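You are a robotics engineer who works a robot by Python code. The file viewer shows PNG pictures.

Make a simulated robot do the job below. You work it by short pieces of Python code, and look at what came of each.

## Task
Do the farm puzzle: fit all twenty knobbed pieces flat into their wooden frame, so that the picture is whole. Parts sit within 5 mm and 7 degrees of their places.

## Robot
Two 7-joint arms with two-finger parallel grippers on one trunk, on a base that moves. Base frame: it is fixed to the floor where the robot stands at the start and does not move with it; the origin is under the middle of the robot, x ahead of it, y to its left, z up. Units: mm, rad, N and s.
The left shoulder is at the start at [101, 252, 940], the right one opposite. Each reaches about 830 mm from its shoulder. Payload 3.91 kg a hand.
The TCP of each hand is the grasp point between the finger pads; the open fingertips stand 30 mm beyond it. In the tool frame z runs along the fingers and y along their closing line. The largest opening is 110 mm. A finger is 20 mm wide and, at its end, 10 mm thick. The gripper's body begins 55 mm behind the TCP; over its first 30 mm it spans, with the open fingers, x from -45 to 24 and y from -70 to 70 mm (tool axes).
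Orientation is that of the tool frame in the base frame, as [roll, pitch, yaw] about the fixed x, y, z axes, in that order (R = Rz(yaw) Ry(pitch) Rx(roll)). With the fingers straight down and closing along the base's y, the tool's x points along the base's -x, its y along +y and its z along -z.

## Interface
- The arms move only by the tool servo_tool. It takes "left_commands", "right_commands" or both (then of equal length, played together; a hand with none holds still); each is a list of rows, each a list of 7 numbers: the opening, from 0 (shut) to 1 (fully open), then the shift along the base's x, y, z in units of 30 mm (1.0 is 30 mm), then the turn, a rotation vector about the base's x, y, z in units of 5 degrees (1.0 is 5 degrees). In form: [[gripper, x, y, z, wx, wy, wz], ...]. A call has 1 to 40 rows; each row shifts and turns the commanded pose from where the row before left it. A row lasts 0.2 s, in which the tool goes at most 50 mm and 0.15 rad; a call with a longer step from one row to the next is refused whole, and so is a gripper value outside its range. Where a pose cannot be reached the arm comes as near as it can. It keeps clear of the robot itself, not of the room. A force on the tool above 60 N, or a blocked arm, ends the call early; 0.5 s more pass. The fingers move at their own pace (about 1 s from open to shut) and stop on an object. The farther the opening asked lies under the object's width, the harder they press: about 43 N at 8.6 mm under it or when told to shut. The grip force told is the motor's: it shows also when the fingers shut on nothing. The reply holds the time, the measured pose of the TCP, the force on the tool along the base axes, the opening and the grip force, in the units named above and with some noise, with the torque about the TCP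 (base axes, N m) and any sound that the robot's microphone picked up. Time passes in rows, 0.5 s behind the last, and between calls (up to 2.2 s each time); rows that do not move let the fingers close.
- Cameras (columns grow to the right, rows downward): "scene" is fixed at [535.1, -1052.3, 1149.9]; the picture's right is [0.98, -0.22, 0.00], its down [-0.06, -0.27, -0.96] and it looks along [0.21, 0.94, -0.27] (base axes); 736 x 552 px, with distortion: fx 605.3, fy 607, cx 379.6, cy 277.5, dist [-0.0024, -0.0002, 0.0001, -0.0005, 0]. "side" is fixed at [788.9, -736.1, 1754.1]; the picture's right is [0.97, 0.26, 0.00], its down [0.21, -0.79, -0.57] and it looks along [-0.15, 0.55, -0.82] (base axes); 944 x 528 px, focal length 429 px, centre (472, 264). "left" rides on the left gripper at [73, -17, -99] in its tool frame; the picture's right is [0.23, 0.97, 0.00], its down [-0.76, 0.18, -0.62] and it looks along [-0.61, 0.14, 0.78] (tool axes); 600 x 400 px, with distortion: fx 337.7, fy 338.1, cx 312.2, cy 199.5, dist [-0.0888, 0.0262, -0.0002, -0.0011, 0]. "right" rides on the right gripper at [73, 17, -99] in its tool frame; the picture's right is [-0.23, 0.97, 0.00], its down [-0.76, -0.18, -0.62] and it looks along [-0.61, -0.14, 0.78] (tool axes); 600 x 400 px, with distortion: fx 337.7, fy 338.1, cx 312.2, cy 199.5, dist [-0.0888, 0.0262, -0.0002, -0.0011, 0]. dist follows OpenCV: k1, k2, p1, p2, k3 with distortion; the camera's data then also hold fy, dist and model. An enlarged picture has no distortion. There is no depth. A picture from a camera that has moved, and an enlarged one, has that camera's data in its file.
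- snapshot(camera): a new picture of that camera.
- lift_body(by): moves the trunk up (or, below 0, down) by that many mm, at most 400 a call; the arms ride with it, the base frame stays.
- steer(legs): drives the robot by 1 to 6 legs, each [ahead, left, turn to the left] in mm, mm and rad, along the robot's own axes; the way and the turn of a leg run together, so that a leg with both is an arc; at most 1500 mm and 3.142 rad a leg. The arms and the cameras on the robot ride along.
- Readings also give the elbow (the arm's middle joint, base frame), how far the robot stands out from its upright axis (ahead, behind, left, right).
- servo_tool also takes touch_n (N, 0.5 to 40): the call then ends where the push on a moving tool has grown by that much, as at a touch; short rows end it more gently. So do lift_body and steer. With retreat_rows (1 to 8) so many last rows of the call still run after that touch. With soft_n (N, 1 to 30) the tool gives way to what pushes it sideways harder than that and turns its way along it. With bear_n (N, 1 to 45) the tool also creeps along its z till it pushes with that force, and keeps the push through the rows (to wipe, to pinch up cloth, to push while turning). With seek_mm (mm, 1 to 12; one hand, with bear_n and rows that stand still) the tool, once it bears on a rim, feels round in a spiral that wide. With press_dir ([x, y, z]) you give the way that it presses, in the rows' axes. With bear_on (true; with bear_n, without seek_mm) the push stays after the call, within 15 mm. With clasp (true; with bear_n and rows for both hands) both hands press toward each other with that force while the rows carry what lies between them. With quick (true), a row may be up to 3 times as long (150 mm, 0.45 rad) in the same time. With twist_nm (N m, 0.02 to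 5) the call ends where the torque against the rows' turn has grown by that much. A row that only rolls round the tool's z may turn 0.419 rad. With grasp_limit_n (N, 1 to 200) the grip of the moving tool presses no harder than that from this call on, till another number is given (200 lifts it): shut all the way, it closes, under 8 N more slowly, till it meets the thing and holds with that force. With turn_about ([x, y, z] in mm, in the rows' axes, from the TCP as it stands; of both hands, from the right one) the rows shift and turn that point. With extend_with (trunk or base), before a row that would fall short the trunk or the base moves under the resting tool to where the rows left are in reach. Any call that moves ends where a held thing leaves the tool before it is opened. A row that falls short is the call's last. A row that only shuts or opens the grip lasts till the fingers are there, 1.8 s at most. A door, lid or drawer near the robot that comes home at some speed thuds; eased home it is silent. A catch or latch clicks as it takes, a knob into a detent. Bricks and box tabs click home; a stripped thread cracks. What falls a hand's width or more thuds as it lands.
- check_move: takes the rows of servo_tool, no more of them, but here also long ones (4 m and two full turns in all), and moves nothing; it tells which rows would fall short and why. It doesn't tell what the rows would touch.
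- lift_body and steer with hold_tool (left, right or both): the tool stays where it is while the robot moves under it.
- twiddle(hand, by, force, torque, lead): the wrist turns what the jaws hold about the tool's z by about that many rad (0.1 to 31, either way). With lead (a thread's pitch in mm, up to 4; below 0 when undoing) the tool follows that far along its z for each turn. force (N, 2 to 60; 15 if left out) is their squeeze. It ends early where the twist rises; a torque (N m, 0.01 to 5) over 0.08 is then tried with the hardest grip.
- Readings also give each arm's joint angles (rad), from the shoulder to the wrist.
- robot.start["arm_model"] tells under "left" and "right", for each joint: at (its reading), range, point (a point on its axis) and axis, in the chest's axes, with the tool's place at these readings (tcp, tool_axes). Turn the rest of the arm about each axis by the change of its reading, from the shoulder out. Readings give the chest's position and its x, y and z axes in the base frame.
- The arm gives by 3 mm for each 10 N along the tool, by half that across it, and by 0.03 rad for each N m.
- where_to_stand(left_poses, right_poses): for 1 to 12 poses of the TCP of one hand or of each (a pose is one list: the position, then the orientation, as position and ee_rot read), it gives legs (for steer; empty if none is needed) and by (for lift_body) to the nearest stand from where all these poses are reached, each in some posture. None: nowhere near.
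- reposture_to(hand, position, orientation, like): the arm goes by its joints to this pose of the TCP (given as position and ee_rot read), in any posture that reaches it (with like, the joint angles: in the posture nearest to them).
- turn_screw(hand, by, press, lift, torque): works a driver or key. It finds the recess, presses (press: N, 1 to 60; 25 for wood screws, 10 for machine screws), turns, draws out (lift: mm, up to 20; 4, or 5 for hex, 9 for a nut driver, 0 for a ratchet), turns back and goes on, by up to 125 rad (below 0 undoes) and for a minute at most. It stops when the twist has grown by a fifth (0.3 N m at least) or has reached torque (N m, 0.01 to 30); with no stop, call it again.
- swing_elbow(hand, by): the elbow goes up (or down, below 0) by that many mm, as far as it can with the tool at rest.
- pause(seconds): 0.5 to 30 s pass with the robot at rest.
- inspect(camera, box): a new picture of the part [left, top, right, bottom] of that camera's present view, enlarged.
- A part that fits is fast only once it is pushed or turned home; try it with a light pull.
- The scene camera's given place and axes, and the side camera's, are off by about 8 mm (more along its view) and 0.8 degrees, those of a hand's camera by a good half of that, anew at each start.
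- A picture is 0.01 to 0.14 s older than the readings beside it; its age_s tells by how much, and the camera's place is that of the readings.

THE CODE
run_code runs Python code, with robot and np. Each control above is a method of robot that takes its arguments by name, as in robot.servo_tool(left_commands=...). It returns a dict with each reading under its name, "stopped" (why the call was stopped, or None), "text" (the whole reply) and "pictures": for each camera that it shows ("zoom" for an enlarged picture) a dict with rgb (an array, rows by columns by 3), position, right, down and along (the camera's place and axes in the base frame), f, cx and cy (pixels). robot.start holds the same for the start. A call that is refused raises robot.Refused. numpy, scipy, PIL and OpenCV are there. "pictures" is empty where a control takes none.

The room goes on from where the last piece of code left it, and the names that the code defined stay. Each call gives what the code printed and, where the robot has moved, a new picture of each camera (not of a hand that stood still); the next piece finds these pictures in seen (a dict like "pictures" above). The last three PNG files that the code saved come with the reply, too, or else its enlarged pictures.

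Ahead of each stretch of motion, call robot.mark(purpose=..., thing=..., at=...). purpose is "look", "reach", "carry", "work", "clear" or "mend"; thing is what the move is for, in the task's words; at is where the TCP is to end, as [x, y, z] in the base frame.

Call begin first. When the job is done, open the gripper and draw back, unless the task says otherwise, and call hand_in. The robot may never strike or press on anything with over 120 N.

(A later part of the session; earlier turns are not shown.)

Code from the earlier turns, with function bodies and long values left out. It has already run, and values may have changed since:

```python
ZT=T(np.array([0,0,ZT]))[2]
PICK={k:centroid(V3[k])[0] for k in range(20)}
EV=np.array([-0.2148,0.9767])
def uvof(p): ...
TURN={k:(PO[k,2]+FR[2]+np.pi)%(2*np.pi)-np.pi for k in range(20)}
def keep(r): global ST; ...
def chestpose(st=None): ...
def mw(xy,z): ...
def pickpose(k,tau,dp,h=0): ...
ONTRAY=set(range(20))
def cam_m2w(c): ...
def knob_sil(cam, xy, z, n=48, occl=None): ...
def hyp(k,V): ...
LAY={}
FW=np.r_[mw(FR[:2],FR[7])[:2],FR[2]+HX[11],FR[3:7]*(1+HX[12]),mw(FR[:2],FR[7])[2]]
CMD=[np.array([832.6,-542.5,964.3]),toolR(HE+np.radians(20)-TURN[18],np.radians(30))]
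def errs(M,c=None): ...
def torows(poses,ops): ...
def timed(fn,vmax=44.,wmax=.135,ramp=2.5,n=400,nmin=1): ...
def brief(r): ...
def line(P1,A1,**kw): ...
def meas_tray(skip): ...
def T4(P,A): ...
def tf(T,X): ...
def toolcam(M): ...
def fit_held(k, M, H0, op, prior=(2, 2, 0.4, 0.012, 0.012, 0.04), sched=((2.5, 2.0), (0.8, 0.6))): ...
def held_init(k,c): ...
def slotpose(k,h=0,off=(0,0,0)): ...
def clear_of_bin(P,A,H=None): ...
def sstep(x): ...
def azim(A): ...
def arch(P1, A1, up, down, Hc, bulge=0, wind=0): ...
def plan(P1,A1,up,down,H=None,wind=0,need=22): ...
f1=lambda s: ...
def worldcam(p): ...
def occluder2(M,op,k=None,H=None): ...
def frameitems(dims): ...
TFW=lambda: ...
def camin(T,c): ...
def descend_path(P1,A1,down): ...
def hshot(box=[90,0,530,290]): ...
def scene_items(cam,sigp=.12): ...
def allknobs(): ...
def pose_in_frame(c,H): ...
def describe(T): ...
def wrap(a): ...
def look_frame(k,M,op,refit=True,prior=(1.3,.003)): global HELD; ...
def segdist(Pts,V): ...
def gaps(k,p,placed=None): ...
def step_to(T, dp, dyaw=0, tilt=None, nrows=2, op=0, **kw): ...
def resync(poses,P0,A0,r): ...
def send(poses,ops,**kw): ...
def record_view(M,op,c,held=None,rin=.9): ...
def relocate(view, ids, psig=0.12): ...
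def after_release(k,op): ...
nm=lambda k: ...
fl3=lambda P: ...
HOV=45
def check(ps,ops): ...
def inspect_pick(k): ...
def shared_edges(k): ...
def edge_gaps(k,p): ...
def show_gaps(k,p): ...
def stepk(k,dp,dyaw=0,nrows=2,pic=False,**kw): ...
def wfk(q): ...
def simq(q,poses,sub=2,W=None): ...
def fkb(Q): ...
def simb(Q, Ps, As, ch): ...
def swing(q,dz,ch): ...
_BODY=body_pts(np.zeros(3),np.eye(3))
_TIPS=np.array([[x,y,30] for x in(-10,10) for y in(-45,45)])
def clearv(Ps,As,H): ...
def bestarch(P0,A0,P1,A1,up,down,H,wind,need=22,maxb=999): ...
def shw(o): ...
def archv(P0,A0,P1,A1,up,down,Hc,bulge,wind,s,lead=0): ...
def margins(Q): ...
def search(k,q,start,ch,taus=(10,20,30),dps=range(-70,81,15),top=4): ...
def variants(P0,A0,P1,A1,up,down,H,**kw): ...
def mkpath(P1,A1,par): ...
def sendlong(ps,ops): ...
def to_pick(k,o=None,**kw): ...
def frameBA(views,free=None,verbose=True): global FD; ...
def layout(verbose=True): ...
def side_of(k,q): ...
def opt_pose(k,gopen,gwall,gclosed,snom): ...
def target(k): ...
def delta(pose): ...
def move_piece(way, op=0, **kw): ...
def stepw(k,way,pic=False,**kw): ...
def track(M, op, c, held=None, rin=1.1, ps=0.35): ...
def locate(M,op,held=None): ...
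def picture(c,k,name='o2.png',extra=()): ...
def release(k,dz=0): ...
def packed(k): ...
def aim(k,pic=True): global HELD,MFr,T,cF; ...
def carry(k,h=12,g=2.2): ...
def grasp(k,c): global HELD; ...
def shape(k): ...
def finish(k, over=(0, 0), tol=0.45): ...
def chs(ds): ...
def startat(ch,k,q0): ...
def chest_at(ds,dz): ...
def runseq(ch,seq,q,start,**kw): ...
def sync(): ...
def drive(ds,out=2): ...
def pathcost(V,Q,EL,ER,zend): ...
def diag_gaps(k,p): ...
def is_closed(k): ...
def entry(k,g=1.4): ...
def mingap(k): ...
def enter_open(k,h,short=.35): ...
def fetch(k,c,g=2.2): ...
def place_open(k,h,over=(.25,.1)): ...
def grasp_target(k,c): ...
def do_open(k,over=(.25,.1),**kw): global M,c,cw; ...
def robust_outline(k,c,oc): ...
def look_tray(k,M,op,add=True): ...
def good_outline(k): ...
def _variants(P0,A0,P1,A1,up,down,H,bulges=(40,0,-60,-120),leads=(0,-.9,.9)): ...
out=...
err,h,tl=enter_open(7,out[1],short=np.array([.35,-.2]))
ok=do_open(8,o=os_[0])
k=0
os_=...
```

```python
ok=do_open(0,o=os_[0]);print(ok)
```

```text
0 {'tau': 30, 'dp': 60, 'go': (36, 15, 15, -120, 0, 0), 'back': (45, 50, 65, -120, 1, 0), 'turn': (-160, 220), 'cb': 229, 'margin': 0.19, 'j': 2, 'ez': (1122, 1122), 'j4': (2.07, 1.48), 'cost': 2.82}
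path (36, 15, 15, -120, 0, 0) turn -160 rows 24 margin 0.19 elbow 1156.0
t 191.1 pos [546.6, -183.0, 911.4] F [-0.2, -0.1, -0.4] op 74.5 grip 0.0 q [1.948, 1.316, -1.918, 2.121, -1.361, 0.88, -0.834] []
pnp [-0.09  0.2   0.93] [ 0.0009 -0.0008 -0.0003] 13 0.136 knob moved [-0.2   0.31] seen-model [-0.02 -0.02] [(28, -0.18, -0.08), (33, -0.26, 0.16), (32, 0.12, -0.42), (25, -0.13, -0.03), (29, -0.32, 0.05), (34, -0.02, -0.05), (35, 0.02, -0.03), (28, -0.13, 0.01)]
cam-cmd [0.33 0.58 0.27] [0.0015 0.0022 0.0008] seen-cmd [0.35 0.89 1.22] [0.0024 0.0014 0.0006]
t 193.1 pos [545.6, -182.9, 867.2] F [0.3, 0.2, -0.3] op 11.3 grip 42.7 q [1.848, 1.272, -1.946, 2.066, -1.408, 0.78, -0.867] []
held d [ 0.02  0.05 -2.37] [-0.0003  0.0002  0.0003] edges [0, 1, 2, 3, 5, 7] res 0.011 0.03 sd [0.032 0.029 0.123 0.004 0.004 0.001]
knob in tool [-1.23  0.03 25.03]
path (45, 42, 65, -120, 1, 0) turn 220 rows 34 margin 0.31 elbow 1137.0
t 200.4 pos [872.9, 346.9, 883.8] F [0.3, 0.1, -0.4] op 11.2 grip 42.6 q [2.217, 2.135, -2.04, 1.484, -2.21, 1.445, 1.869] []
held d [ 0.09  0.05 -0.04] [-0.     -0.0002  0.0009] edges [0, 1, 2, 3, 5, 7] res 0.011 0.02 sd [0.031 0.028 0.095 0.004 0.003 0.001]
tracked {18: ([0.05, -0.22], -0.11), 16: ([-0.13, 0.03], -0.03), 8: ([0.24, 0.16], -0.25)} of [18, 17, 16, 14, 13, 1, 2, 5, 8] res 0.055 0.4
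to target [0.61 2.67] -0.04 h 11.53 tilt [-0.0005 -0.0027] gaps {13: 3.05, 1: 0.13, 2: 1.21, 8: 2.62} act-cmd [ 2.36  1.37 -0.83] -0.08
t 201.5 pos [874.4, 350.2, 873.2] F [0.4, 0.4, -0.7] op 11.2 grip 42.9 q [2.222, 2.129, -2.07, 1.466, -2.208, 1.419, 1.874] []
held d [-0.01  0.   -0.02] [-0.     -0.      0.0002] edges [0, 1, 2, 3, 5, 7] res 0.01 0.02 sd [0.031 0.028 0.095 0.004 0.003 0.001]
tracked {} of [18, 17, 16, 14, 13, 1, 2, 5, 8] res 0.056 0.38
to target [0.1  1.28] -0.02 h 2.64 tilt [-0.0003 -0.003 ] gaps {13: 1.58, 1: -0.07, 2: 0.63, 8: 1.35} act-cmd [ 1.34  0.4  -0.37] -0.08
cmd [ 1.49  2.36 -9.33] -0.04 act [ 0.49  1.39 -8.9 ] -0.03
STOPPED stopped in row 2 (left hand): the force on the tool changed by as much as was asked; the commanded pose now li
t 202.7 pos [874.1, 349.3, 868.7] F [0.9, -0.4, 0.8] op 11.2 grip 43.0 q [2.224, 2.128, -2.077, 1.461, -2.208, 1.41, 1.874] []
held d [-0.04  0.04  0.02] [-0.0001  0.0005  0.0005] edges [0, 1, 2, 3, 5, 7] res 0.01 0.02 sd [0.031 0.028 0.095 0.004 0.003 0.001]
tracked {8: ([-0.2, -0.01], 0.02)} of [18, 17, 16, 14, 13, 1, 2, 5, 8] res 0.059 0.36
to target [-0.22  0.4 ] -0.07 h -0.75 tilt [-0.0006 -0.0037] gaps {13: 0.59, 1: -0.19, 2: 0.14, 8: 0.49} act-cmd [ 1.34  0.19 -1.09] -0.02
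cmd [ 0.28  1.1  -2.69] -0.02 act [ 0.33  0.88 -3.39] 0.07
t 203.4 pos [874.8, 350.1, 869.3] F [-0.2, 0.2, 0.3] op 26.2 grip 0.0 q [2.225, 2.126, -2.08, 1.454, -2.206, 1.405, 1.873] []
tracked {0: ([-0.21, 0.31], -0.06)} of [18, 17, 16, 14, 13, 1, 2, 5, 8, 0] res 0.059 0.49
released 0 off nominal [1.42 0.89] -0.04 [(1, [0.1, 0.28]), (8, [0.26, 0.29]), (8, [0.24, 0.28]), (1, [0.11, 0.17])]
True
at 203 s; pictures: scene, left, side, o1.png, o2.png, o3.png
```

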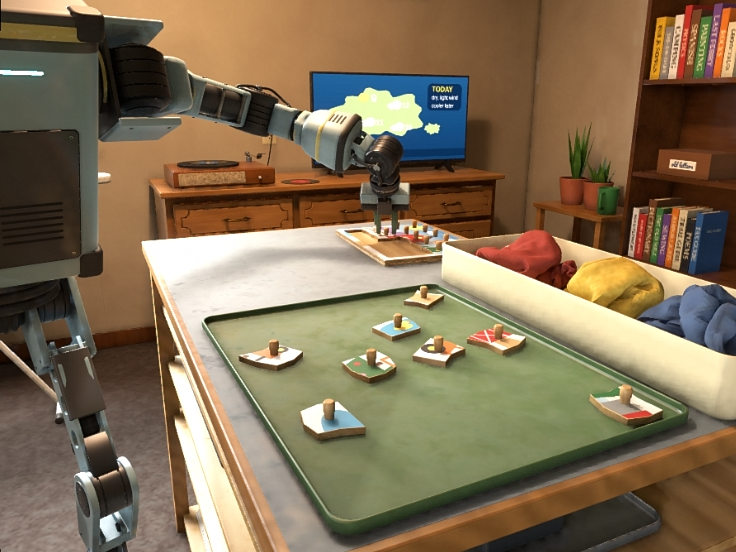

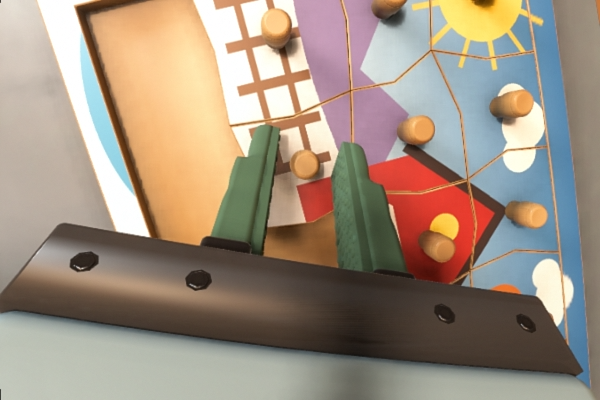

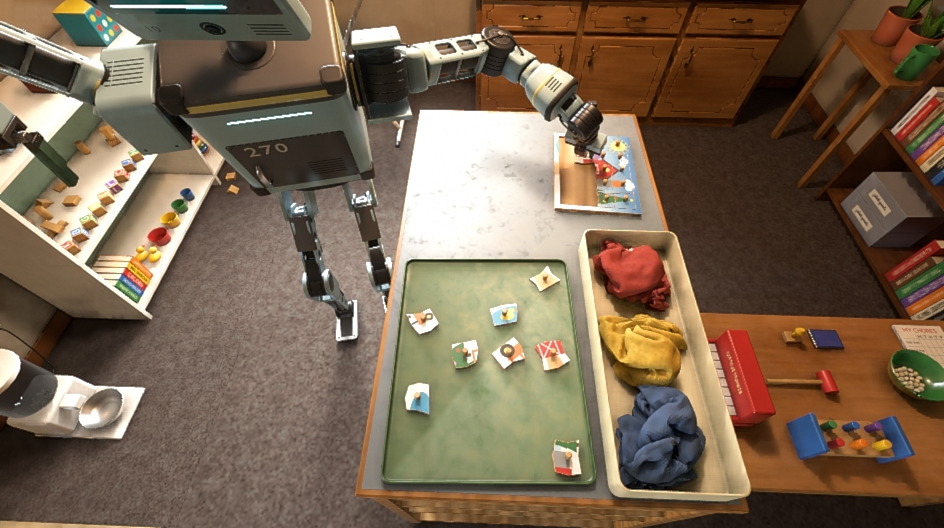

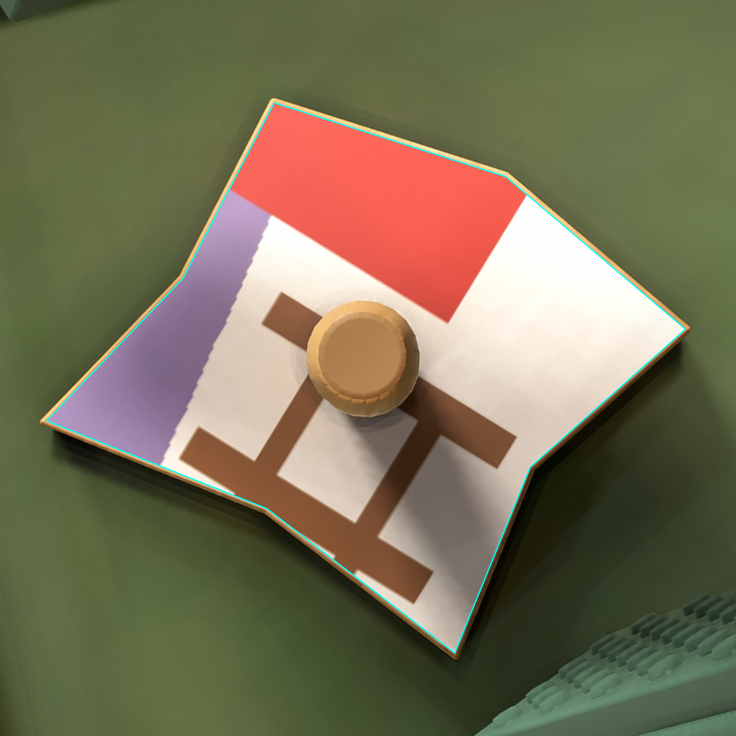

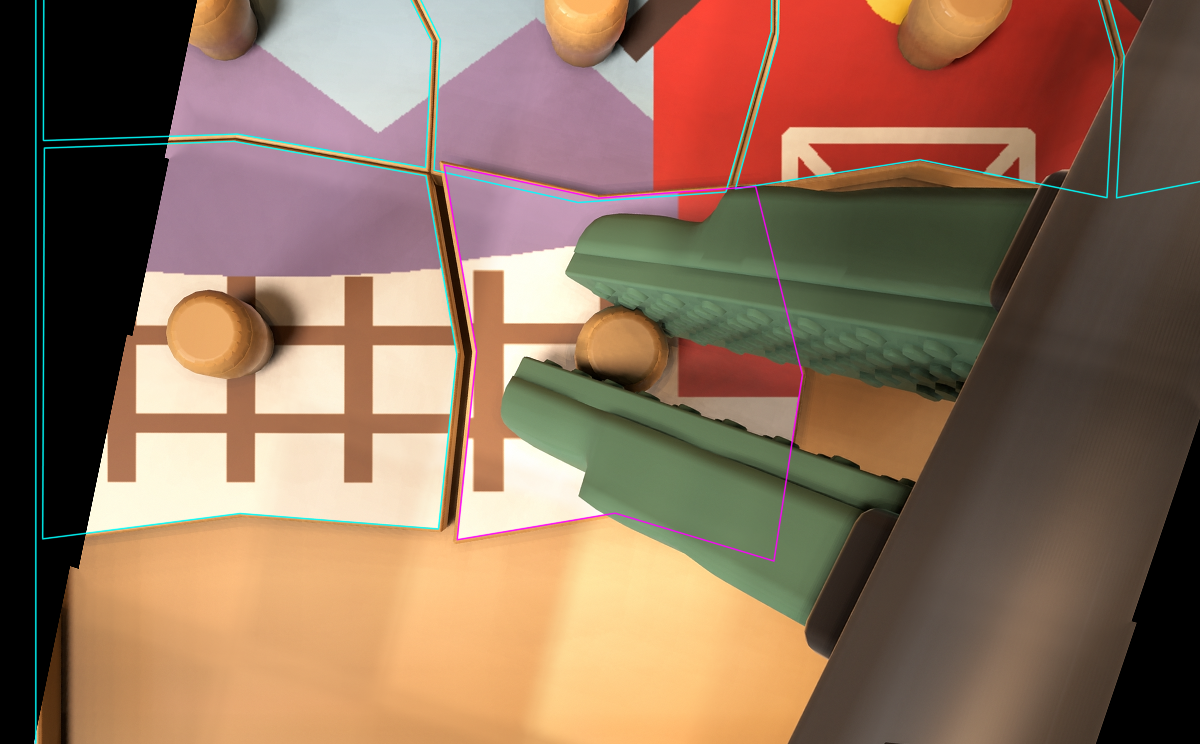

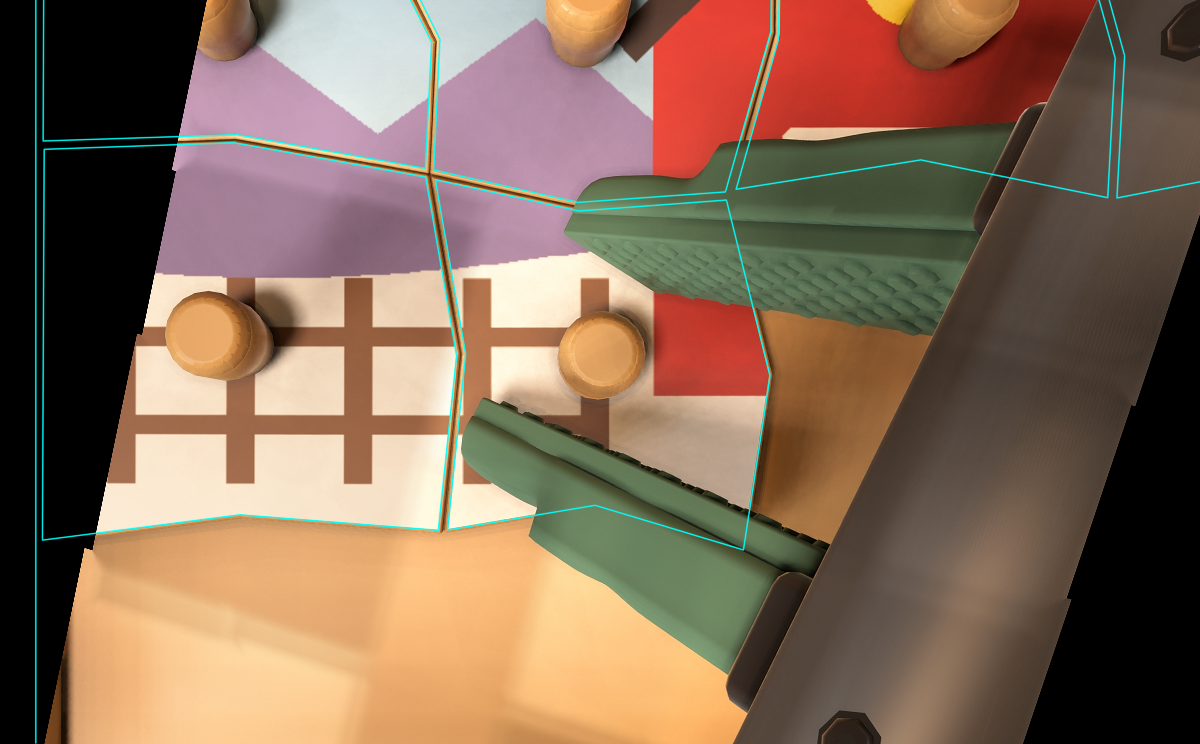

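```python
import time
ch0=chestpose();t0=time.time()
def chs(ds): return (ch0[0]+np.r_[EV*ds,0],ch0[1])
q0=np.array(ST['left_joint angles'],float)
for kk in [11,19,9,3,4,10,6,12]: print(kk,round(np.degrees(wrap(LAY['PO'][kk][2]+FW[2]))),uvof(slotpose(kk,0)[:2,3]).round(),end=' | ')
print()
for ds in(-120,-200,-260):
    st=(CMD[0]+np.r_[EV*ds,60],CMD[1].copy())
    for kk in [11,19,9,3]:
        o=search(kk,q0,st,chs(ds),taus=(0,15,30),dps=range(-90,91,30),top=1)
        print(ds,kk,shw(o[0]) if o else None)
    print(time.time()-t0)
```

```text
11 -110 [532. 106.] | 19 -179 [531.  44.] | 9 163 [524. -15.] | 3 -127 [478. 108.] | 4 144 [479.  49.] | 10 47 [472.  -9.] | 6 -108 [486. 228.] | 12 171 [483. 168.] | 
-120 11 {'tau': 15, 'dp': -90, 'go': (36, 15, 90, -60, 0, 0), 'back': (45, 50, 115, 40, 0, 0), 'turn': (-40, -110), 'cb': 41, 'margin': 0.19, 'j': 6, 'ez': (1099, 1099), 'j4': (1.22, 0.82), 'cost': 2.79}
-120 19 None
-120 9 {'tau': 30, 'dp': 30, 'go': (36, 15, 40, -60, -1, 0), 'back': (45, 50, 65, 0, 0, 0), 'turn': (-193, 163), 'cb': 147, 'margin': 0.2, 'j': 4, 'ez': (1122, 1122), 'j4': (1.77, 1.71), 'cost': 2.53}
-120 3 {'tau': 0, 'dp': -90, 'go': (36, 15, 15, 40, 0, 0), 'back': (45, 50, 15, 40, 0, 0), 'turn': (-23, -127), 'cb': 29, 'margin': 0.14, 'j': 2, 'ez': (1120, 1120), 'j4': (1.76, 1.33), 'cost': 3.24}
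9.965942859649658
-200 11 {'tau': 0, 'dp': -90, 'go': (36, 15, 90, -60, 0, 0), 'back': (45, 50, 115, 40, 0, 0), 'turn': (-40, -110), 'cb': 27, 'margin': 0.17, 'j': 6, 'ez': (1108, 1108), 'j4': (1.42, 0.71), 'cost': 3.59}
-200 19 None
-200 9 {'tau': 30, 'dp': 60, 'go': (36, 15, 65, -120, 0, 0), 'back': (45, 50, 115, -120, 0, 0), 'turn': (-163, 163), 'cb': 176, 'margin': 0.23, 'j': 4, 'ez': (1119, 1119), 'j4': (2.19, 1.52), 'cost': 2.53}
-200 3 {'tau': 15, 'dp': -90, 'go': (36, 15, 15, 40, 0, 0), 'back': (45, 50, 140, 0, 0, 0.9), 'turn': (-23, -127), 'cb': 35, 'margin': 0.11, 'j': 2, 'ez': (1082, 1082), 'j4': (1.98, 0.87), 'cost': 3.61}
20.122445344924927
-260 11 None
-260 19 None
-260 9 {'tau': 15, 'dp': 30, 'go': (36, 15, 65, -60, -1, 0), 'back': (45, 50, 115, -120, 0, 0), 'turn': (-193, 163), 'cb': 169, 'margin': 0.18, 'j': 2, 'ez': (1103, 1103), 'j4': (2.18, 1.35), 'cost': 3.11}
-260 3 {'tau': 0, 'dp': 90, 'go': (36, 15, 90, -60, -1, 0), 'back': (45, 50, 140, -60, 1, 0), 'turn': (-203, 233), 'cb': 21, 'margin': 0.18, 'j': 2, 'ez': (1100, 1100), 'j4': (1.93, 0.85), 'cost': 4.93}
27.917876958847046
at 203 s; pictures: none, as the robot has not moved
```

```python
sh=ch0[0]+ch0[1]@[20,252,0];print(uvof(sh[:2]),sh[2]);print(_BODY.round(),_TIPS.round())
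k=19;TURN[k]=wrap(LAY['PO'][k][2]+FW[2])
for tau in(0,10,20,30,38):
    for dp in range(30,181,15):
        Pk,B=pickpose(k,tau,dp,0);H=np.linalg.inv(T4(Pk,B))@T4(mw(PICK[k],ZT),np.eye(3));Tt=slotpose(k,4)@np.linalg.inv(H)
        w1=Pk-190*B[:,2];w2=Tt[:3,3]-190*Tt[:3,2];dss=np.arange(-400,0,10)
        d=np.array([[np.linalg.norm(w-sh-np.r_[EV*s,0]) for w in(w1,w2)] for s in dss]);i=d.max(1).argmin()
        print(tau,dp,'cb',round(clearv(Pk[None],B[None],None)[0]),'ds',dss[i],d[i].round(),end=' | ')
    print()
```

```text
[-9.65141641 25.52454541] 1180.7615491681881
[[ -45.  -70.  -55.]
 [ -45.  -70.  -85.]
 [ -45.  -35.  -55.]
 [ -45.  -35.  -85.]
 [ -45.    0.  -55.]
 [ -45.    0.  -85.]
 [ -45.   35.  -55.]
 [ -45.   35.  -85.]
 [ -45.   70.  -55.]
 [ -45.   70.  -85.]
 [   0.  -70.  -55.]
 [   0.  -70.  -85.]
 [   0.  -35.  -55.]
 [   0.  -35.  -85.]
 [   0.    0.  -55.]
 [   0.    0.  -85.]
 [   0.   35.  -55.]
 [   0.   35.  -85.]
 [   0.   70.  -55.]
 [   0.   70.  -85.]
 [  24.  -70.  -55.]
 [  24.  -70.  -85.]
 [  24.  -35.  -55.]
 [  24.  -35.  -85.]
 [  24.    0.  -55.]
 [  24.    0.  -85.]
 [  24.   35.  -55.]
 [  24.   35.  -85.]
 [  24.   70.  -55.]
 [  24.   70.  -85.]
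 [ -55.  -60. -110.]
 [ -55.  -60. -150.]
 [ -55.  -60. -190.]
 [ -55.    0. -110.]
 [ -55.    0. -150.]
 [ -55.    0. -190.]
 [ -55.   60. -110.]
 [ -55.   60. -150.]
 [ -55.   60. -190.]
 [   0.  -60. -110.]
 [   0.  -60. -150.]
 [   0.  -60. -190.]
 [   0.    0. -110.]
 [   0.    0. -150.]
 [   0.    0. -190.]
 [   0.   60. -110.]
 [   0.   60. -150.]
 [   0.   60. -190.]
 [  55.  -60. -110.]
 [  55.  -60. -150.]
 [  55.  -60. -190.]
 [  55.    0. -110.]
 [  55.    0. -150.]
 [  55.    0. -190.]
 [  55.   60. -110.]
 [  55.   60. -150.]
 [  55.   60. -190.]
 [  90.  -40.  -99.]
 [  90.    0.  -99.]] [[-10 -45  30]
 [-10  45  30]
 [ 10 -45  30]
 [ 10  45  30]]
0 30 cb 7 ds -280 [625. 629.] | 0 45 cb 0 ds -280 [625. 629.] | 0 60 cb 0 ds -280 [625. 629.] | 0 75 cb 1 ds -280 [625. 629.] | 0 90 cb 8 ds -280 [625. 629.] | 0 105 cb 7 ds -280 [625. 629.] | 0 120 cb 7 ds -280 [625. 629.] | 0 135 cb 13 ds -280 [625. 629.] | 0 150 cb 21 ds -280 [625. 629.] | 0 165 cb 26 ds -280 [625. 629.] | 0 180 cb 26 ds -280 [625. 629.] | 
10 30 cb 0 ds -320 [608. 613.] | 10 45 cb 0 ds -310 [605. 609.] | 10 60 cb 0 ds -300 [603. 608.] | 10 75 cb 0 ds -280 [607. 605.] | 10 90 cb 8 ds -270 [607. 608.] | 10 105 cb 7 ds -260 [608. 613.] | 10 120 cb 9 ds -250 [612. 619.] | 10 135 cb 13 ds -240 [619. 624.] | 10 150 cb 21 ds -230 [629. 629.] | 10 165 cb 30 ds -230 [634. 635.] | 10 180 cb 41 ds -230 [640. 640.] | 
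20 30 cb 0 ds -360 [599. 602.] | 20 45 cb 0 ds -340 [593. 592.] | 20 60 cb 0 ds -320 [586. 589.] | 20 75 cb 0 ds -290 [587. 588.] | 20 90 cb 7 ds -260 [592. 593.] | 20 105 cb 7 ds -230 [601. 601.] | 20 120 cb 8 ds -210 [610. 614.] | 20 135 cb 13 ds -190 [625. 626.] | 20 150 cb 20 ds -180 [638. 638.] | 20 165 cb 29 ds -180 [648. 650.] | 20 180 cb 41 ds -190 [654. 661.] | 
30 30 cb 0 ds -400 [597. 596.] | 30 45 cb 0 ds -380 [582. 585.] | 30 60 cb 0 ds -340 [576. 574.] | 30 75 cb 0 ds -300 [572. 575.] | 30 90 cb 0 ds -250 [580. 583.] | 30 105 cb 4 ds -200 [598. 598.] | 30 120 cb 8 ds -170 [612. 619.] | 30 135 cb 12 ds -140 [636. 638.] | 30 150 cb 20 ds -130 [654. 656.] | 30 165 cb 29 ds -130 [670. 671.] | 30 180 cb 40 ds -140 [683. 682.] | 
38 30 cb 0 ds -400 [615. 577.] | 38 45 cb 0 ds -400 [585. 577.] | 38 60 cb 0 ds -360 [571. 568.] | 38 75 cb 0 ds -300 [569. 565.] | 38 90 cb 0 ds -240 [576. 579.] | 38 105 cb 5 ds -180 [596. 601.] | 38 120 cb 8 ds -130 [624. 628.] | 38 135 cb 12 ds -100 [650. 654.] | 38 150 cb 20 ds -90 [671. 675.] | 38 165 cb 29 ds -100 [684. 692.] | 38 180 cb 40 ds -110 [703. 703.] |
at 203 s; pictures: none, as the robot has not moved
```

```python
t0=time.time()
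for ds in(-280,-255,-230):
    st=(CMD[0]+np.r_[EV*ds,60],CMD[1].copy())
    o=search(19,q0,st,chs(ds),taus=(0,5,10),dps=range(135,271,15),top=3)
    for x in o: print(ds,shw(x))
    print(time.time()-t0)
k=19
for tau in(0,10,20,30):
    for dp in range(-165,31,15):
        Pk,B=pickpose(k,tau,dp,0);H=np.linalg.inv(T4(Pk,B))@T4(mw(PICK[k],ZT),np.eye(3));Tt=slotpose(k,4)@np.linalg.inv(H)
        w1=Pk-190*B[:,2];w2=Tt[:3,3]-190*Tt[:3,2];dss=np.arange(-500,100,10)
        d=np.array([[np.linalg.norm(w-sh-np.r_[EV*s,0]) for w in(w1,w2)] for s in dss]);i=d.max(1).argmin()
        print(tau,dp,'cb',round(clearv(Pk[None],B[None],None)[0]),'ds',dss[i],d[i].round(),end=' | ')
    print()
```

```text
-280 {'tau': 0, 'dp': 165, 'go': (36, 15, 65, 0, 0, 0), 'back': (45, 50, 90, 40, 1, 0), 'turn': (-76, 181), 'cb': 26, 'margin': 0.22, 'j': 6, 'ez': (1102, 1102), 'j4': (0.66, 0.61), 'cost': 4.99}
-280 {'tau': 0, 'dp': 150, 'go': (36, 15, 65, 0, 0, 0), 'back': (45, 50, 90, 40, 1, 0), 'turn': (-91, 181), 'cb': 21, 'margin': 0.22, 'j': 6, 'ez': (1102, 1102), 'j4': (0.66, 0.61), 'cost': 5.14}
-280 {'tau': 0, 'dp': 150, 'go': (36, 15, 65, 40, 0, 0), 'back': (45, 50, 90, 40, 1, 0), 'turn': (-91, 181), 'cb': 21, 'margin': 0.21, 'j': 6, 'ez': (1101, 1101), 'j4': (0.66, 0.61), 'cost': 5.15}
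1.2855184078216553
-255 {'tau': 5, 'dp': 165, 'go': (36, 15, 65, 0, 0, 0), 'back': (45, 50, 90, 40, 1, 0), 'turn': (-76, 181), 'cb': 31, 'margin': 0.16, 'j': 6, 'ez': (1106, 1106), 'j4': (0.61, 0.57), 'cost': 5.02}
-255 {'tau': 5, 'dp': 165, 'go': (36, 15, 65, 0, 0, 0), 'back': (45, 50, 90, 40, 1, -0.9), 'turn': (-76, 181), 'cb': 31, 'margin': 0.2, 'j': 6, 'ez': (1102, 1102), 'j4': (0.61, 0.57), 'cost': 5.03}
-255 {'tau': 5, 'dp': 165, 'go': (36, 15, 65, 40, 0, 0), 'back': (45, 50, 90, 40, 1, -0.9), 'turn': (-76, 181), 'cb': 31, 'margin': 0.19, 'j': 6, 'ez': (1101, 1101), 'j4': (0.61, 0.57), 'cost': 5.06}
1.9350268840789795
-230 {'tau': 10, 'dp': 150, 'go': (36, 15, 65, 0, 0, 0), 'back': (45, 50, 90, 40, 1, -0.9), 'turn': (-91, 181), 'cb': 21, 'margin': 0.19, 'j': 6, 'ez': (1104, 1104), 'j4': (0.6, 0.6), 'cost': 5.28}
-230 {'tau': 10, 'dp': 150, 'go': (36, 15, 65, 40, 0, 0), 'back': (45, 50, 90, 40, 1, -0.9), 'turn': (-91, 181), 'cb': 21, 'margin': 0.18, 'j': 6, 'ez': (1104, 1104), 'j4': (0.6, 0.6), 'cost': 5.31}
-230 {'tau': 10, 'dp': 150, 'go': (36, 15, 65, 0, 0, 0), 'back': (45, 50, 90, 40, 1, 0), 'turn': (-91, 181), 'cb': 21, 'margin': 0.12, 'j': 6, 'ez': (1108, 1108), 'j4': (0.6, 0.6), 'cost': 5.77}
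2.3789777755737305
0 -165 cb 26 ds -280 [625. 629.] | 0 -150 cb 23 ds -280 [625. 629.] | 0 -135 cb 15 ds -280 [625. 629.] | 0 -120 cb 8 ds -280 [625. 629.] | 0 -105 cb 6 ds -280 [625. 629.] | 0 -90 cb 8 ds -280 [625. 629.] | 0 -75 cb 2 ds -280 [625. 629.] | 0 -60 cb 0 ds -280 [625. 629.] | 0 -45 cb 0 ds -280 [625. 629.] | 0 -30 cb 6 ds -280 [625. 629.] | 0 -15 cb 17 ds -280 [625. 629.] | 0 0 cb 28 ds -280 [625. 629.] | 0 15 cb 20 ds -280 [625. 629.] | 0 30 cb 7 ds -280 [625. 629.] | 
10 -165 cb 32 ds -240 [640. 647.] | 10 -150 cb 22 ds -240 [650. 647.] | 10 -135 cb 14 ds -250 [651. 650.] | 10 -120 cb 9 ds -260 [653. 651.] | 10 -105 cb 7 ds -270 [653. 650.] | 10 -90 cb 8 ds -280 [653. 648.] | 10 -75 cb 0 ds -300 [643. 650.] | 10 -60 cb 0 ds -310 [639. 646.] | 10 -45 cb 0 ds -310 [640. 636.] | 10 -30 cb 0 ds -320 [632. 633.] | 10 -15 cb 2 ds -320 [629. 625.] | 10 0 cb 16 ds -320 [624. 619.] | 10 15 cb 4 ds -320 [616. 614.] | 10 30 cb 0 ds -320 [608. 613.] | 
20 -165 cb 31 ds -200 [663. 668.] | 20 -150 cb 21 ds -210 [673. 672.] | 20 -135 cb 14 ds -230 [675. 676.] | 20 -120 cb 9 ds -250 [676. 678.] | 20 -105 cb 7 ds -270 [676. 677.] | 20 -90 cb 7 ds -290 [674. 674.] | 20 -75 cb 0 ds -310 [669. 669.] | 20 -60 cb 0 ds -330 [661. 664.] | 20 -45 cb 0 ds -340 [657. 651.] | 20 -30 cb 0 ds -360 [642. 646.] | 20 -15 cb 0 ds -370 [630. 636.] | 20 0 cb 0 ds -370 [621. 622.] | 20 15 cb 0 ds -370 [609. 612.] | 20 30 cb 0 ds -360 [599. 602.] | 
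30 -165 cb 31 ds -160 [691. 691.] | 30 -150 cb 21 ds -190 [692. 700.] | 30 -135 cb 14 ds -210 [702. 702.] | 30 -120 cb 9 ds -240 [702. 705.] | 30 -105 cb 7 ds -270 [700. 705.] | 30 -90 cb 0 ds -290 [703. 697.] | 30 -75 cb 0 ds -320 [694. 692.] | 30 -60 cb 0 ds -350 [682. 686.] | 30 -45 cb 0 ds -370 [673. 673.] | 30 -30 cb 0 ds -390 [659. 660.] | 30 -15 cb 0 ds -400 [647. 642.] | 30 0 cb 0 ds -410 [630. 627.] | 30 15 cb 0 ds -410 [613. 611.] | 30 30 cb 0 ds -400 [597. 596.] |
at 203 s; pictures: none, as the robot has not moved
```

```python
t0=time.time()
kw=dict(taus=(0,15,30),dps=range(-100,101,20))
print('here');qq,st=runseq(ch0,[6,12],q0,(CMD[0].copy(),CMD[1].copy()),**kw)
print(time.time()-t0)
print('-120');qq2,st2=runseq(chs(-120),[11,3],qq,(st[0]+np.r_[EV*-120,60],st[1]),**kw)
print(time.time()-t0)
```

```text
here
6 {'tau': 30, 'dp': -100, 'go': (36, 15, 15, 0, 0, 0.9), 'back': (45, 50, 115, -120, 0, 0), 'turn': (-52, -108), 'cb': 156, 'margin': 0.23, 'j': 2, 'ez': (1070, 1070), 'j4': (1.56, 0.76), 'cost': 2.67}
12 {'tau': 15, 'dp': 60, 'go': (36, 15, 90, -120, 0, 0), 'back': (45, 50, 15, -60, 0, -0.9), 'turn': (-11, 171), 'cb': 273, 'margin': 0.09, 'j': 3, 'ez': (1005, 1005), 'j4': (0.88, 1.6), 'cost': 6.87}
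total 9.5
8.040266990661621
-120
11 {'tau': 15, 'dp': -100, 'go': (36, 15, 90, -120, 0, 0.9), 'back': (45, 50, 115, 40, 0, 0), 'turn': (-50, -110), 'cb': 48, 'margin': -0.03, 'j': 6, 'ez': (1030, 1072), 'j4': (1.28, 0.73), 'cost': 11.97}
3 {'tau': 0, 'dp': -100, 'go': (36, 15, 115, -120, 0, -0.9), 'back': (45, 50, 15, 40, 0, 0), 'turn': (127, -127), 'cb': 32, 'margin': 0.13, 'j': 2, 'ez': (1078, 1104), 'j4': (1.76, 1.33), 'cost': 4.19}
total 16.2
15.937702655792236
at 203 s; pictures: none, as the robot has not moved
```

```python
t0=time.time()
print('-280');qq3,st3=runseq(chs(-280),[19],qq2,(st2[0]+np.r_[EV*-160,60],st2[1]),taus=(0,5),dps=[-15,0,15,150,165,180])
qq3,st3=runseq(chs(-280),[9,4,10],qq3,st3,**kw)
print(time.time()-t0)
```

```text
-280
19 {'tau': 0, 'dp': 0, 'go': (36, 15, 65, 0, 0, 0), 'back': (45, 50, 90, 40, 1, 0), 'turn': (-81, 181), 'cb': 28, 'margin': 0.18, 'j': 2, 'ez': (1109, 1109), 'j4': (0.66, 0.61), 'cost': 4.3}
total 4.3
9 {'tau': 15, 'dp': 40, 'go': (36, 15, 90, -120, 0, 0), 'back': (45, 50, 115, -120, 0, 0), 'turn': (-123, 163), 'cb': 171, 'margin': 0.16, 'j': 2, 'ez': (1076, 1076), 'j4': (2.25, 1.3), 'cost': 2.97}
4 {'tau': 30, 'dp': -60, 'go': (36, 15, 115, -120, -1, 0), 'back': (45, 50, 15, -60, 0, -0.9), 'turn': (-244, 144), 'cb': 227, 'margin': 0.03, 'j': 2, 'ez': (1082, 1082), 'j4': (2.28, 0.87), 'cost': 8.18}
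10 {'tau': 30, 'dp': -100, 'go': (36, 15, 90, -120, 0, 0), 'back': (45, 50, 115, -60, 0, 0), 'turn': (-87, 47), 'cb': 52, 'margin': 0.03, 'j': 2, 'ez': (1088, 1088), 'j4': (1.76, 0.63), 'cost': 6.3}
total 17.4
16.34132671356201
at 203 s; pictures: none, as the robot has not moved
```

```python
t0=time.time();TAB={}
for ds in(0,-80,-140):
    for kk in [6,12,11,3,9,4,10]:
        st=(CMD[0]+np.r_[EV*ds,0],CMD[1].copy())
        o=search(kk,q0,st,chs(ds),top=1,**kw);TAB[ds,kk]=o
        print(ds,kk,{a:b for a,b in shw(o[0]).items() if a not in('go','back')} if o else None)
    print(time.time()-t0)
```

```text
0 6 {'tau': 30, 'dp': -100, 'turn': (-52, -108), 'cb': 156, 'margin': 0.23, 'j': 2, 'ez': (1070, 1070), 'j4': (1.56, 0.76), 'cost': 2.67}
0 12 {'tau': 30, 'dp': 80, 'turn': (-151, 171), 'cb': 290, 'margin': 0.27, 'j': 6, 'ez': (1124, 1124), 'j4': (1.25, 1.56), 'cost': 2.54}
0 11 {'tau': 30, 'dp': -100, 'turn': (-50, -110), 'cb': 47, 'margin': 0.21, 'j': 4, 'ez': (1071, 1071), 'j4': (0.56, 0.86), 'cost': 3.14}
0 3 {'tau': 30, 'dp': -100, 'turn': (-33, -127), 'cb': 40, 'margin': 0.2, 'j': 2, 'ez': (1111, 1111), 'j4': (1.57, 1.22), 'cost': 2.2}
0 9 {'tau': 30, 'dp': 20, 'turn': (-203, 163), 'cb': 140, 'margin': 0.26, 'j': 4, 'ez': (1130, 1138), 'j4': (1.2, 1.72), 'cost': 2.51}
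0 4 {'tau': 30, 'dp': 60, 'turn': (-144, 144), 'cb': 300, 'margin': 0.2, 'j': 6, 'ez': (1128, 1128), 'j4': (2.06, 1.72), 'cost': 2.29}
0 10 {'tau': 30, 'dp': 0, 'turn': (-107, 47), 'cb': 124, 'margin': 0.27, 'j': 4, 'ez': (1120, 1120), 'j4': (1.44, 1.97), 'cost': 1.59}
31.69271445274353
-80 6 {'tau': 15, 'dp': -80, 'turn': (-32, -108), 'cb': 142, 'margin': 0.16, 'j': 2, 'ez': (1070, 1070), 'j4': (1.74, 0.88), 'cost': 2.9}
-80 12 {'tau': 30, 'dp': 80, 'turn': (-151, 171), 'cb': 290, 'margin': 0.21, 'j': 4, 'ez': (1130, 1147), 'j4': (1.65, 1.5), 'cost': 2.6}
-80 11 {'tau': 30, 'dp': -80, 'turn': (-30, -110), 'cb': 34, 'margin': 0.17, 'j': 2, 'ez': (1076, 1076), 'j4': (0.92, 0.89), 'cost': 2.58}
-80 3 {'tau': 30, 'dp': -100, 'turn': (-33, -127), 'cb': 40, 'margin': 0.19, 'j': 2, 'ez': (1063, 1063), 'j4': (1.82, 1.0), 'cost': 2.33}
-80 9 {'tau': 30, 'dp': 20, 'turn': (-203, 163), 'cb': 140, 'margin': 0.21, 'j': 4, 'ez': (1130, 1133), 'j4': (1.55, 1.75), 'cost': 2.53}
-80 4 {'tau': 15, 'dp': 80, 'turn': (-124, 144), 'cb': 303, 'margin': 0.2, 'j': 4, 'ez': (1130, 1141), 'j4': (2.18, 1.56), 'cost': 2.76}
-80 10 {'tau': 30, 'dp': 20, 'turn': (-87, 47), 'cb': 134, 'margin': 0.19, 'j': 4, 'ez': (1120, 1120), 'j4': (1.69, 1.96), 'cost': 1.53}
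72.50445938110352
-140 6 {'tau': 0, 'dp': -60, 'turn': (-12, -108), 'cb': 110, 'margin': 0.17, 'j': 2, 'ez': (1100, 1100), 'j4': (1.9, 0.79), 'cost': 3.19}
-140 12 {'tau': 30, 'dp': 80, 'turn': (-151, 171), 'cb': 290, 'margin': 0.23, 'j': 2, 'ez': (1130, 1176), 'j4': (1.89, 1.41), 'cost': 2.92}
-140 11 {'tau': 15, 'dp': -80, 'turn': (-30, -110), 'cb': 34, 'margin': 0.17, 'j': 2, 'ez': (1091, 1091), 'j4': (1.26, 0.82), 'cost': 2.91}
-140 3 {'tau': 15, 'dp': -100, 'turn': (-33, -127), 'cb': 41, 'margin': 0.17, 'j': 2, 'ez': (1078, 1078), 'j4': (1.91, 1.06), 'cost': 2.84}
-140 9 {'tau': 30, 'dp': 80, 'turn': (-143, 163), 'cb': 199, 'margin': 0.2, 'j': 6, 'ez': (1130, 1143), 'j4': (2.11, 1.36), 'cost': 2.56}
-140 4 {'tau': 0, 'dp': 60, 'turn': (-144, 144), 'cb': 295, 'margin': 0.21, 'j': 4, 'ez': (1130, 1137), 'j4': (2.21, 1.4), 'cost': 3.2}
-140 10 {'tau': 30, 'dp': 40, 'turn': (-67, 47), 'cb': 148, 'margin': 0.24, 'j': 2, 'ez': (1130, 1137), 'j4': (1.81, 1.88), 'cost': 1.61}
114.29457449913025
at 203 s; pictures: none, as the robot has not moved
```

```python
os_=search(11,ST['left_joint angles'],(CMD[0].copy(),CMD[1].copy()),chestpose(),taus=(24,30,35),dps=range(-110,-69,10),top=40)
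seen_=set()
for o in os_:
    if (o['tau'],o['dp']) in seen_: continue
    seen_.add((o['tau'],o['dp']));print(shw(o))
o=os_[0];ps,ss=mkpath(*pickpose(11,o['tau'],o['dp'],HOV),o['go']);ps2=ps+[(ps[-1][0]-[0,0,HOV/2],ps[-1][1]),(ps[-1][0]-[0,0,HOV+3],ps[-1][1])]
print(check(ps2,[60]*len(ps2)))
```

```text
{'tau': 30, 'dp': -110, 'go': (36, 15, 40, 40, 0, 0), 'back': (45, 50, 115, 40, 0, 0), 'turn': (-60, -110), 'cb': 55, 'margin': 0.28, 'j': 6, 'ez': (1085, 1085), 'j4': (0.77, 0.69), 'cost': 3.03}
{'tau': 24, 'dp': -110, 'go': (36, 15, 40, 40, 0, 0), 'back': (45, 50, 115, 40, 0, 0), 'turn': (-60, -110), 'cb': 55, 'margin': 0.3, 'j': 6, 'ez': (1084, 1084), 'j4': (0.69, 0.84), 'cost': 3.07}
{'tau': 35, 'dp': -100, 'go': (36, 15, 40, 40, 0, 0.9), 'back': (45, 50, 115, 40, 0, 0), 'turn': (-50, -110), 'cb': 47, 'margin': 0.24, 'j': 4, 'ez': (1074, 1074), 'j4': (0.59, 0.76), 'cost': 3.13}
{'tau': 30, 'dp': -100, 'go': (36, 15, 40, 40, 0, 0), 'back': (45, 50, 115, 40, 0, 0), 'turn': (-50, -110), 'cb': 47, 'margin': 0.21, 'j': 4, 'ez': (1071, 1071), 'j4': (0.56, 0.86), 'cost': 3.14}
path (36, 15, 40, 40, 0, 0) turn -60 rows 20 margin 0.28 elbow 1128.0
True
at 203 s; pictures: scene, side
```

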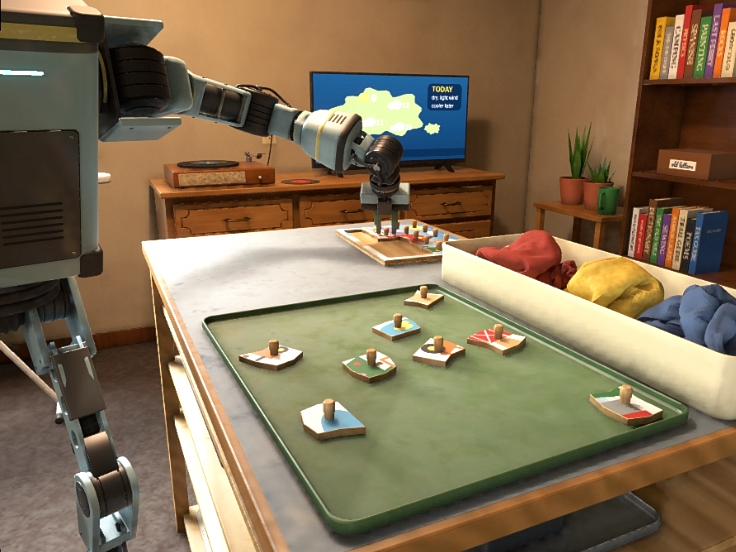

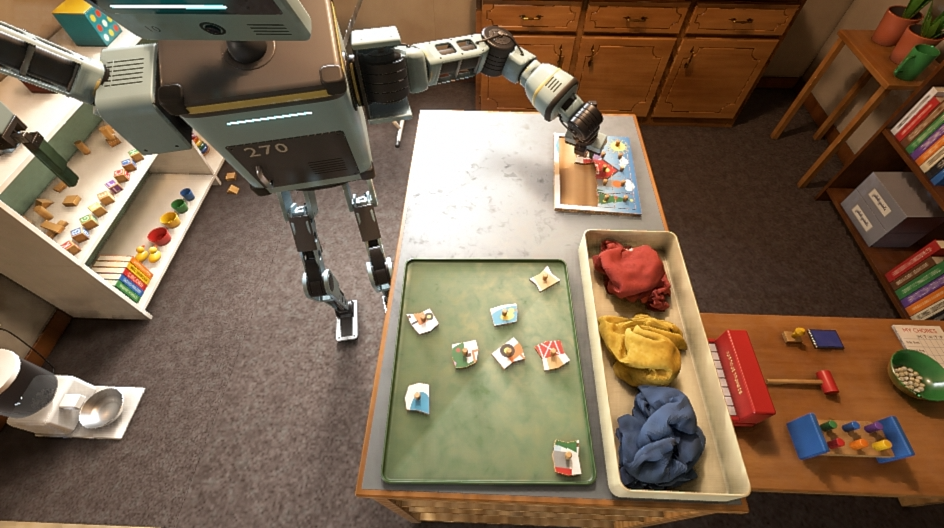

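```python
ok=do_open(11,taus=(27,),dps=(-110,));print(ok)
```

```text
11 {'tau': 27, 'dp': -110, 'go': (36, 15, 40, 40, 0, 0), 'back': (45, 50, 115, 40, 0, 0), 'turn': (-60, -110), 'cb': 55, 'margin': 0.29, 'j': 6, 'ez': (1084, 1084), 'j4': (0.74, 0.77), 'cost': 3.03}
path (36, 15, 40, 40, 0, 0) turn -60 rows 20 margin 0.29 elbow 1128.0
t 207.9 pos [862.6, -317.4, 911.8] F [0.5, -0.6, -0.7] op 74.3 grip 0.0 q [1.93, 0.66, -1.883, 0.85, -1.859, 1.295, 1.62] []
pnp [-0.2  -0.75 -0.22] [-0.0024  0.0015  0.0032] 12 0.078 knob moved [ 0.12 -0.15] seen-model [-0.02  0.14] [(36, 0.02, -0.01), (35, 0.32, 0.01), (34, -0.07, -0.18), (28, -0.02, -0.12), (34, -0.01, 0.03), (29, -0.12, 0.06), (28, 0.28, 0.03), (37, 0.04, -0.04)]
cam-cmd [0.74 0.24 0.47] [ 0.0025 -0.0022 -0.003 ] seen-cmd [ 0.42 -0.88  0.33] [ 0.0001 -0.0007  0.0001]
t 210.3 pos [862.7, -315.9, 866.1] F [0.2, -0.5, -0.1] op 11.4 grip 43.4 q [1.841, 0.628, -1.881, 0.78, -1.868, 1.216, 1.625] []
held d [-0.36  0.03  0.41] [ 0.0005 -0.0005 -0.003 ] edges [0, 3, 4, 5, 6, 7] res 0.023 0.06 sd [0.028 0.031 0.133 0.004 0.004 0.001]
knob in tool [-0.12 -0.1  22.47]
path (45, 42, 90, 40, 0, 0) turn -110 rows 22 margin 0.34 elbow 1096.0
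t 215.2 pos [884.5, 310.8, 879.8] F [-0.1, 0.0, -0.6] op 11.4 grip 42.9 q [2.52, 2.073, -1.993, 0.81, -1.347, 1.56, -1.82] []
held d [-0.06 -0.04 -0.02] [-0.0008  0.0017 -0.0013] edges [0, 3, 4, 5, 6, 7] res 0.034 0.12 sd [0.028 0.03  0.102 0.004 0.004 0.001]
tracked {16: ([-0.0, 0.17], 0.05), 14: ([-0.12, 0.2], 0.09), 2: ([-0.01, -0.14], 0.02), 5: ([-0.14, 0.0], 0.04)} of [16, 14, 1, 2, 5] res 0.057 0.39
to target [1.62 2.87] -0.07 h 11.73 tilt [-0.0008  0.0045] gaps {1: 3.39, 2: 1.11, 5: 0.91, 0: 2.47} act-cmd [ 1.36  1.09 -0.65] 0.14
t 216.3 pos [885.7, 313.2, 870.6] F [-2.4, 0.0, 1.2] op 11.4 grip 43.2 q [2.56, 2.054, -2.047, 0.747, -1.337, 1.553, -1.862] []
held d [ 0.02  0.01 -0.08] [ 0.0007  0.0005 -0.0026] edges [0, 4, 5, 6, 7] res 0.018 0.05 sd [0.027 0.031 0.111 0.004 0.004 0.001]
tracked {14: ([-0.12, -0.02], 0.11)} of [16, 14, 1, 2, 5] res 0.035 0.22
to target [0.15 0.45] 0.22 h 1.66 tilt [-0.0007  0.0061] gaps {1: 0.63, 2: 0.21, 5: 0.04, 0: 0.52} act-cmd [ 1.02  1.14 -1.11] 0.09
cmd [ 1.91  2.4  -9.53] -0.07 act [  1.56   2.42 -10.07] -0.28
t 217.0 pos [887.5, 313.6, 869.0] F [-4.3, -2.4, 1.7] op 11.4 grip 43.1 q [2.566, 2.054, -2.053, 0.74, -1.335, 1.553, -1.868] []
held d [ 0.01 -0.01  0.01] [-0.0001  0.0003 -0.0001] edges [0, 3, 4, 5, 6, 7] res 0.026 0.14 sd [0.027 0.03  0.1   0.004 0.004 0.001]
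tracked {} of [16, 14, 1, 2, 5] res 0.039 0.26
to target [0.05 0.11] 0.19 h 0.62 tilt [-0.0001  0.0059] gaps {1: 0.25, 2: 0.16, 5: 0.17, 0: 0.16} act-cmd [ 0.84  1.04 -0.45] -0.12
cmd [ 0.32  0.44 -1.71] 0.22 act [ 0.12  0.34 -1.04] 0.01
t 218.0 pos [887.5, 313.5, 869.1] F [-0.1, -1.0, -0.4] op 26.4 grip 0.1 q [2.562, 2.056, -2.049, 0.745, -1.335, 1.553, -1.864] []
tracked {11: ([-0.18, 0.02], 0.04)} of [16, 14, 1, 2, 5, 0, 11] res 0.041 0.3
released 11 off nominal [1.27 1.45] -0.17 [(2, [0.3, 0.28]), (0, [0.25, 0.25]), (0, [0.15, 0.18]), (2, [0.25, 0.29])]
True
at 218 s; pictures: scene, left, side, o1.png, o2.png, o3.png
```

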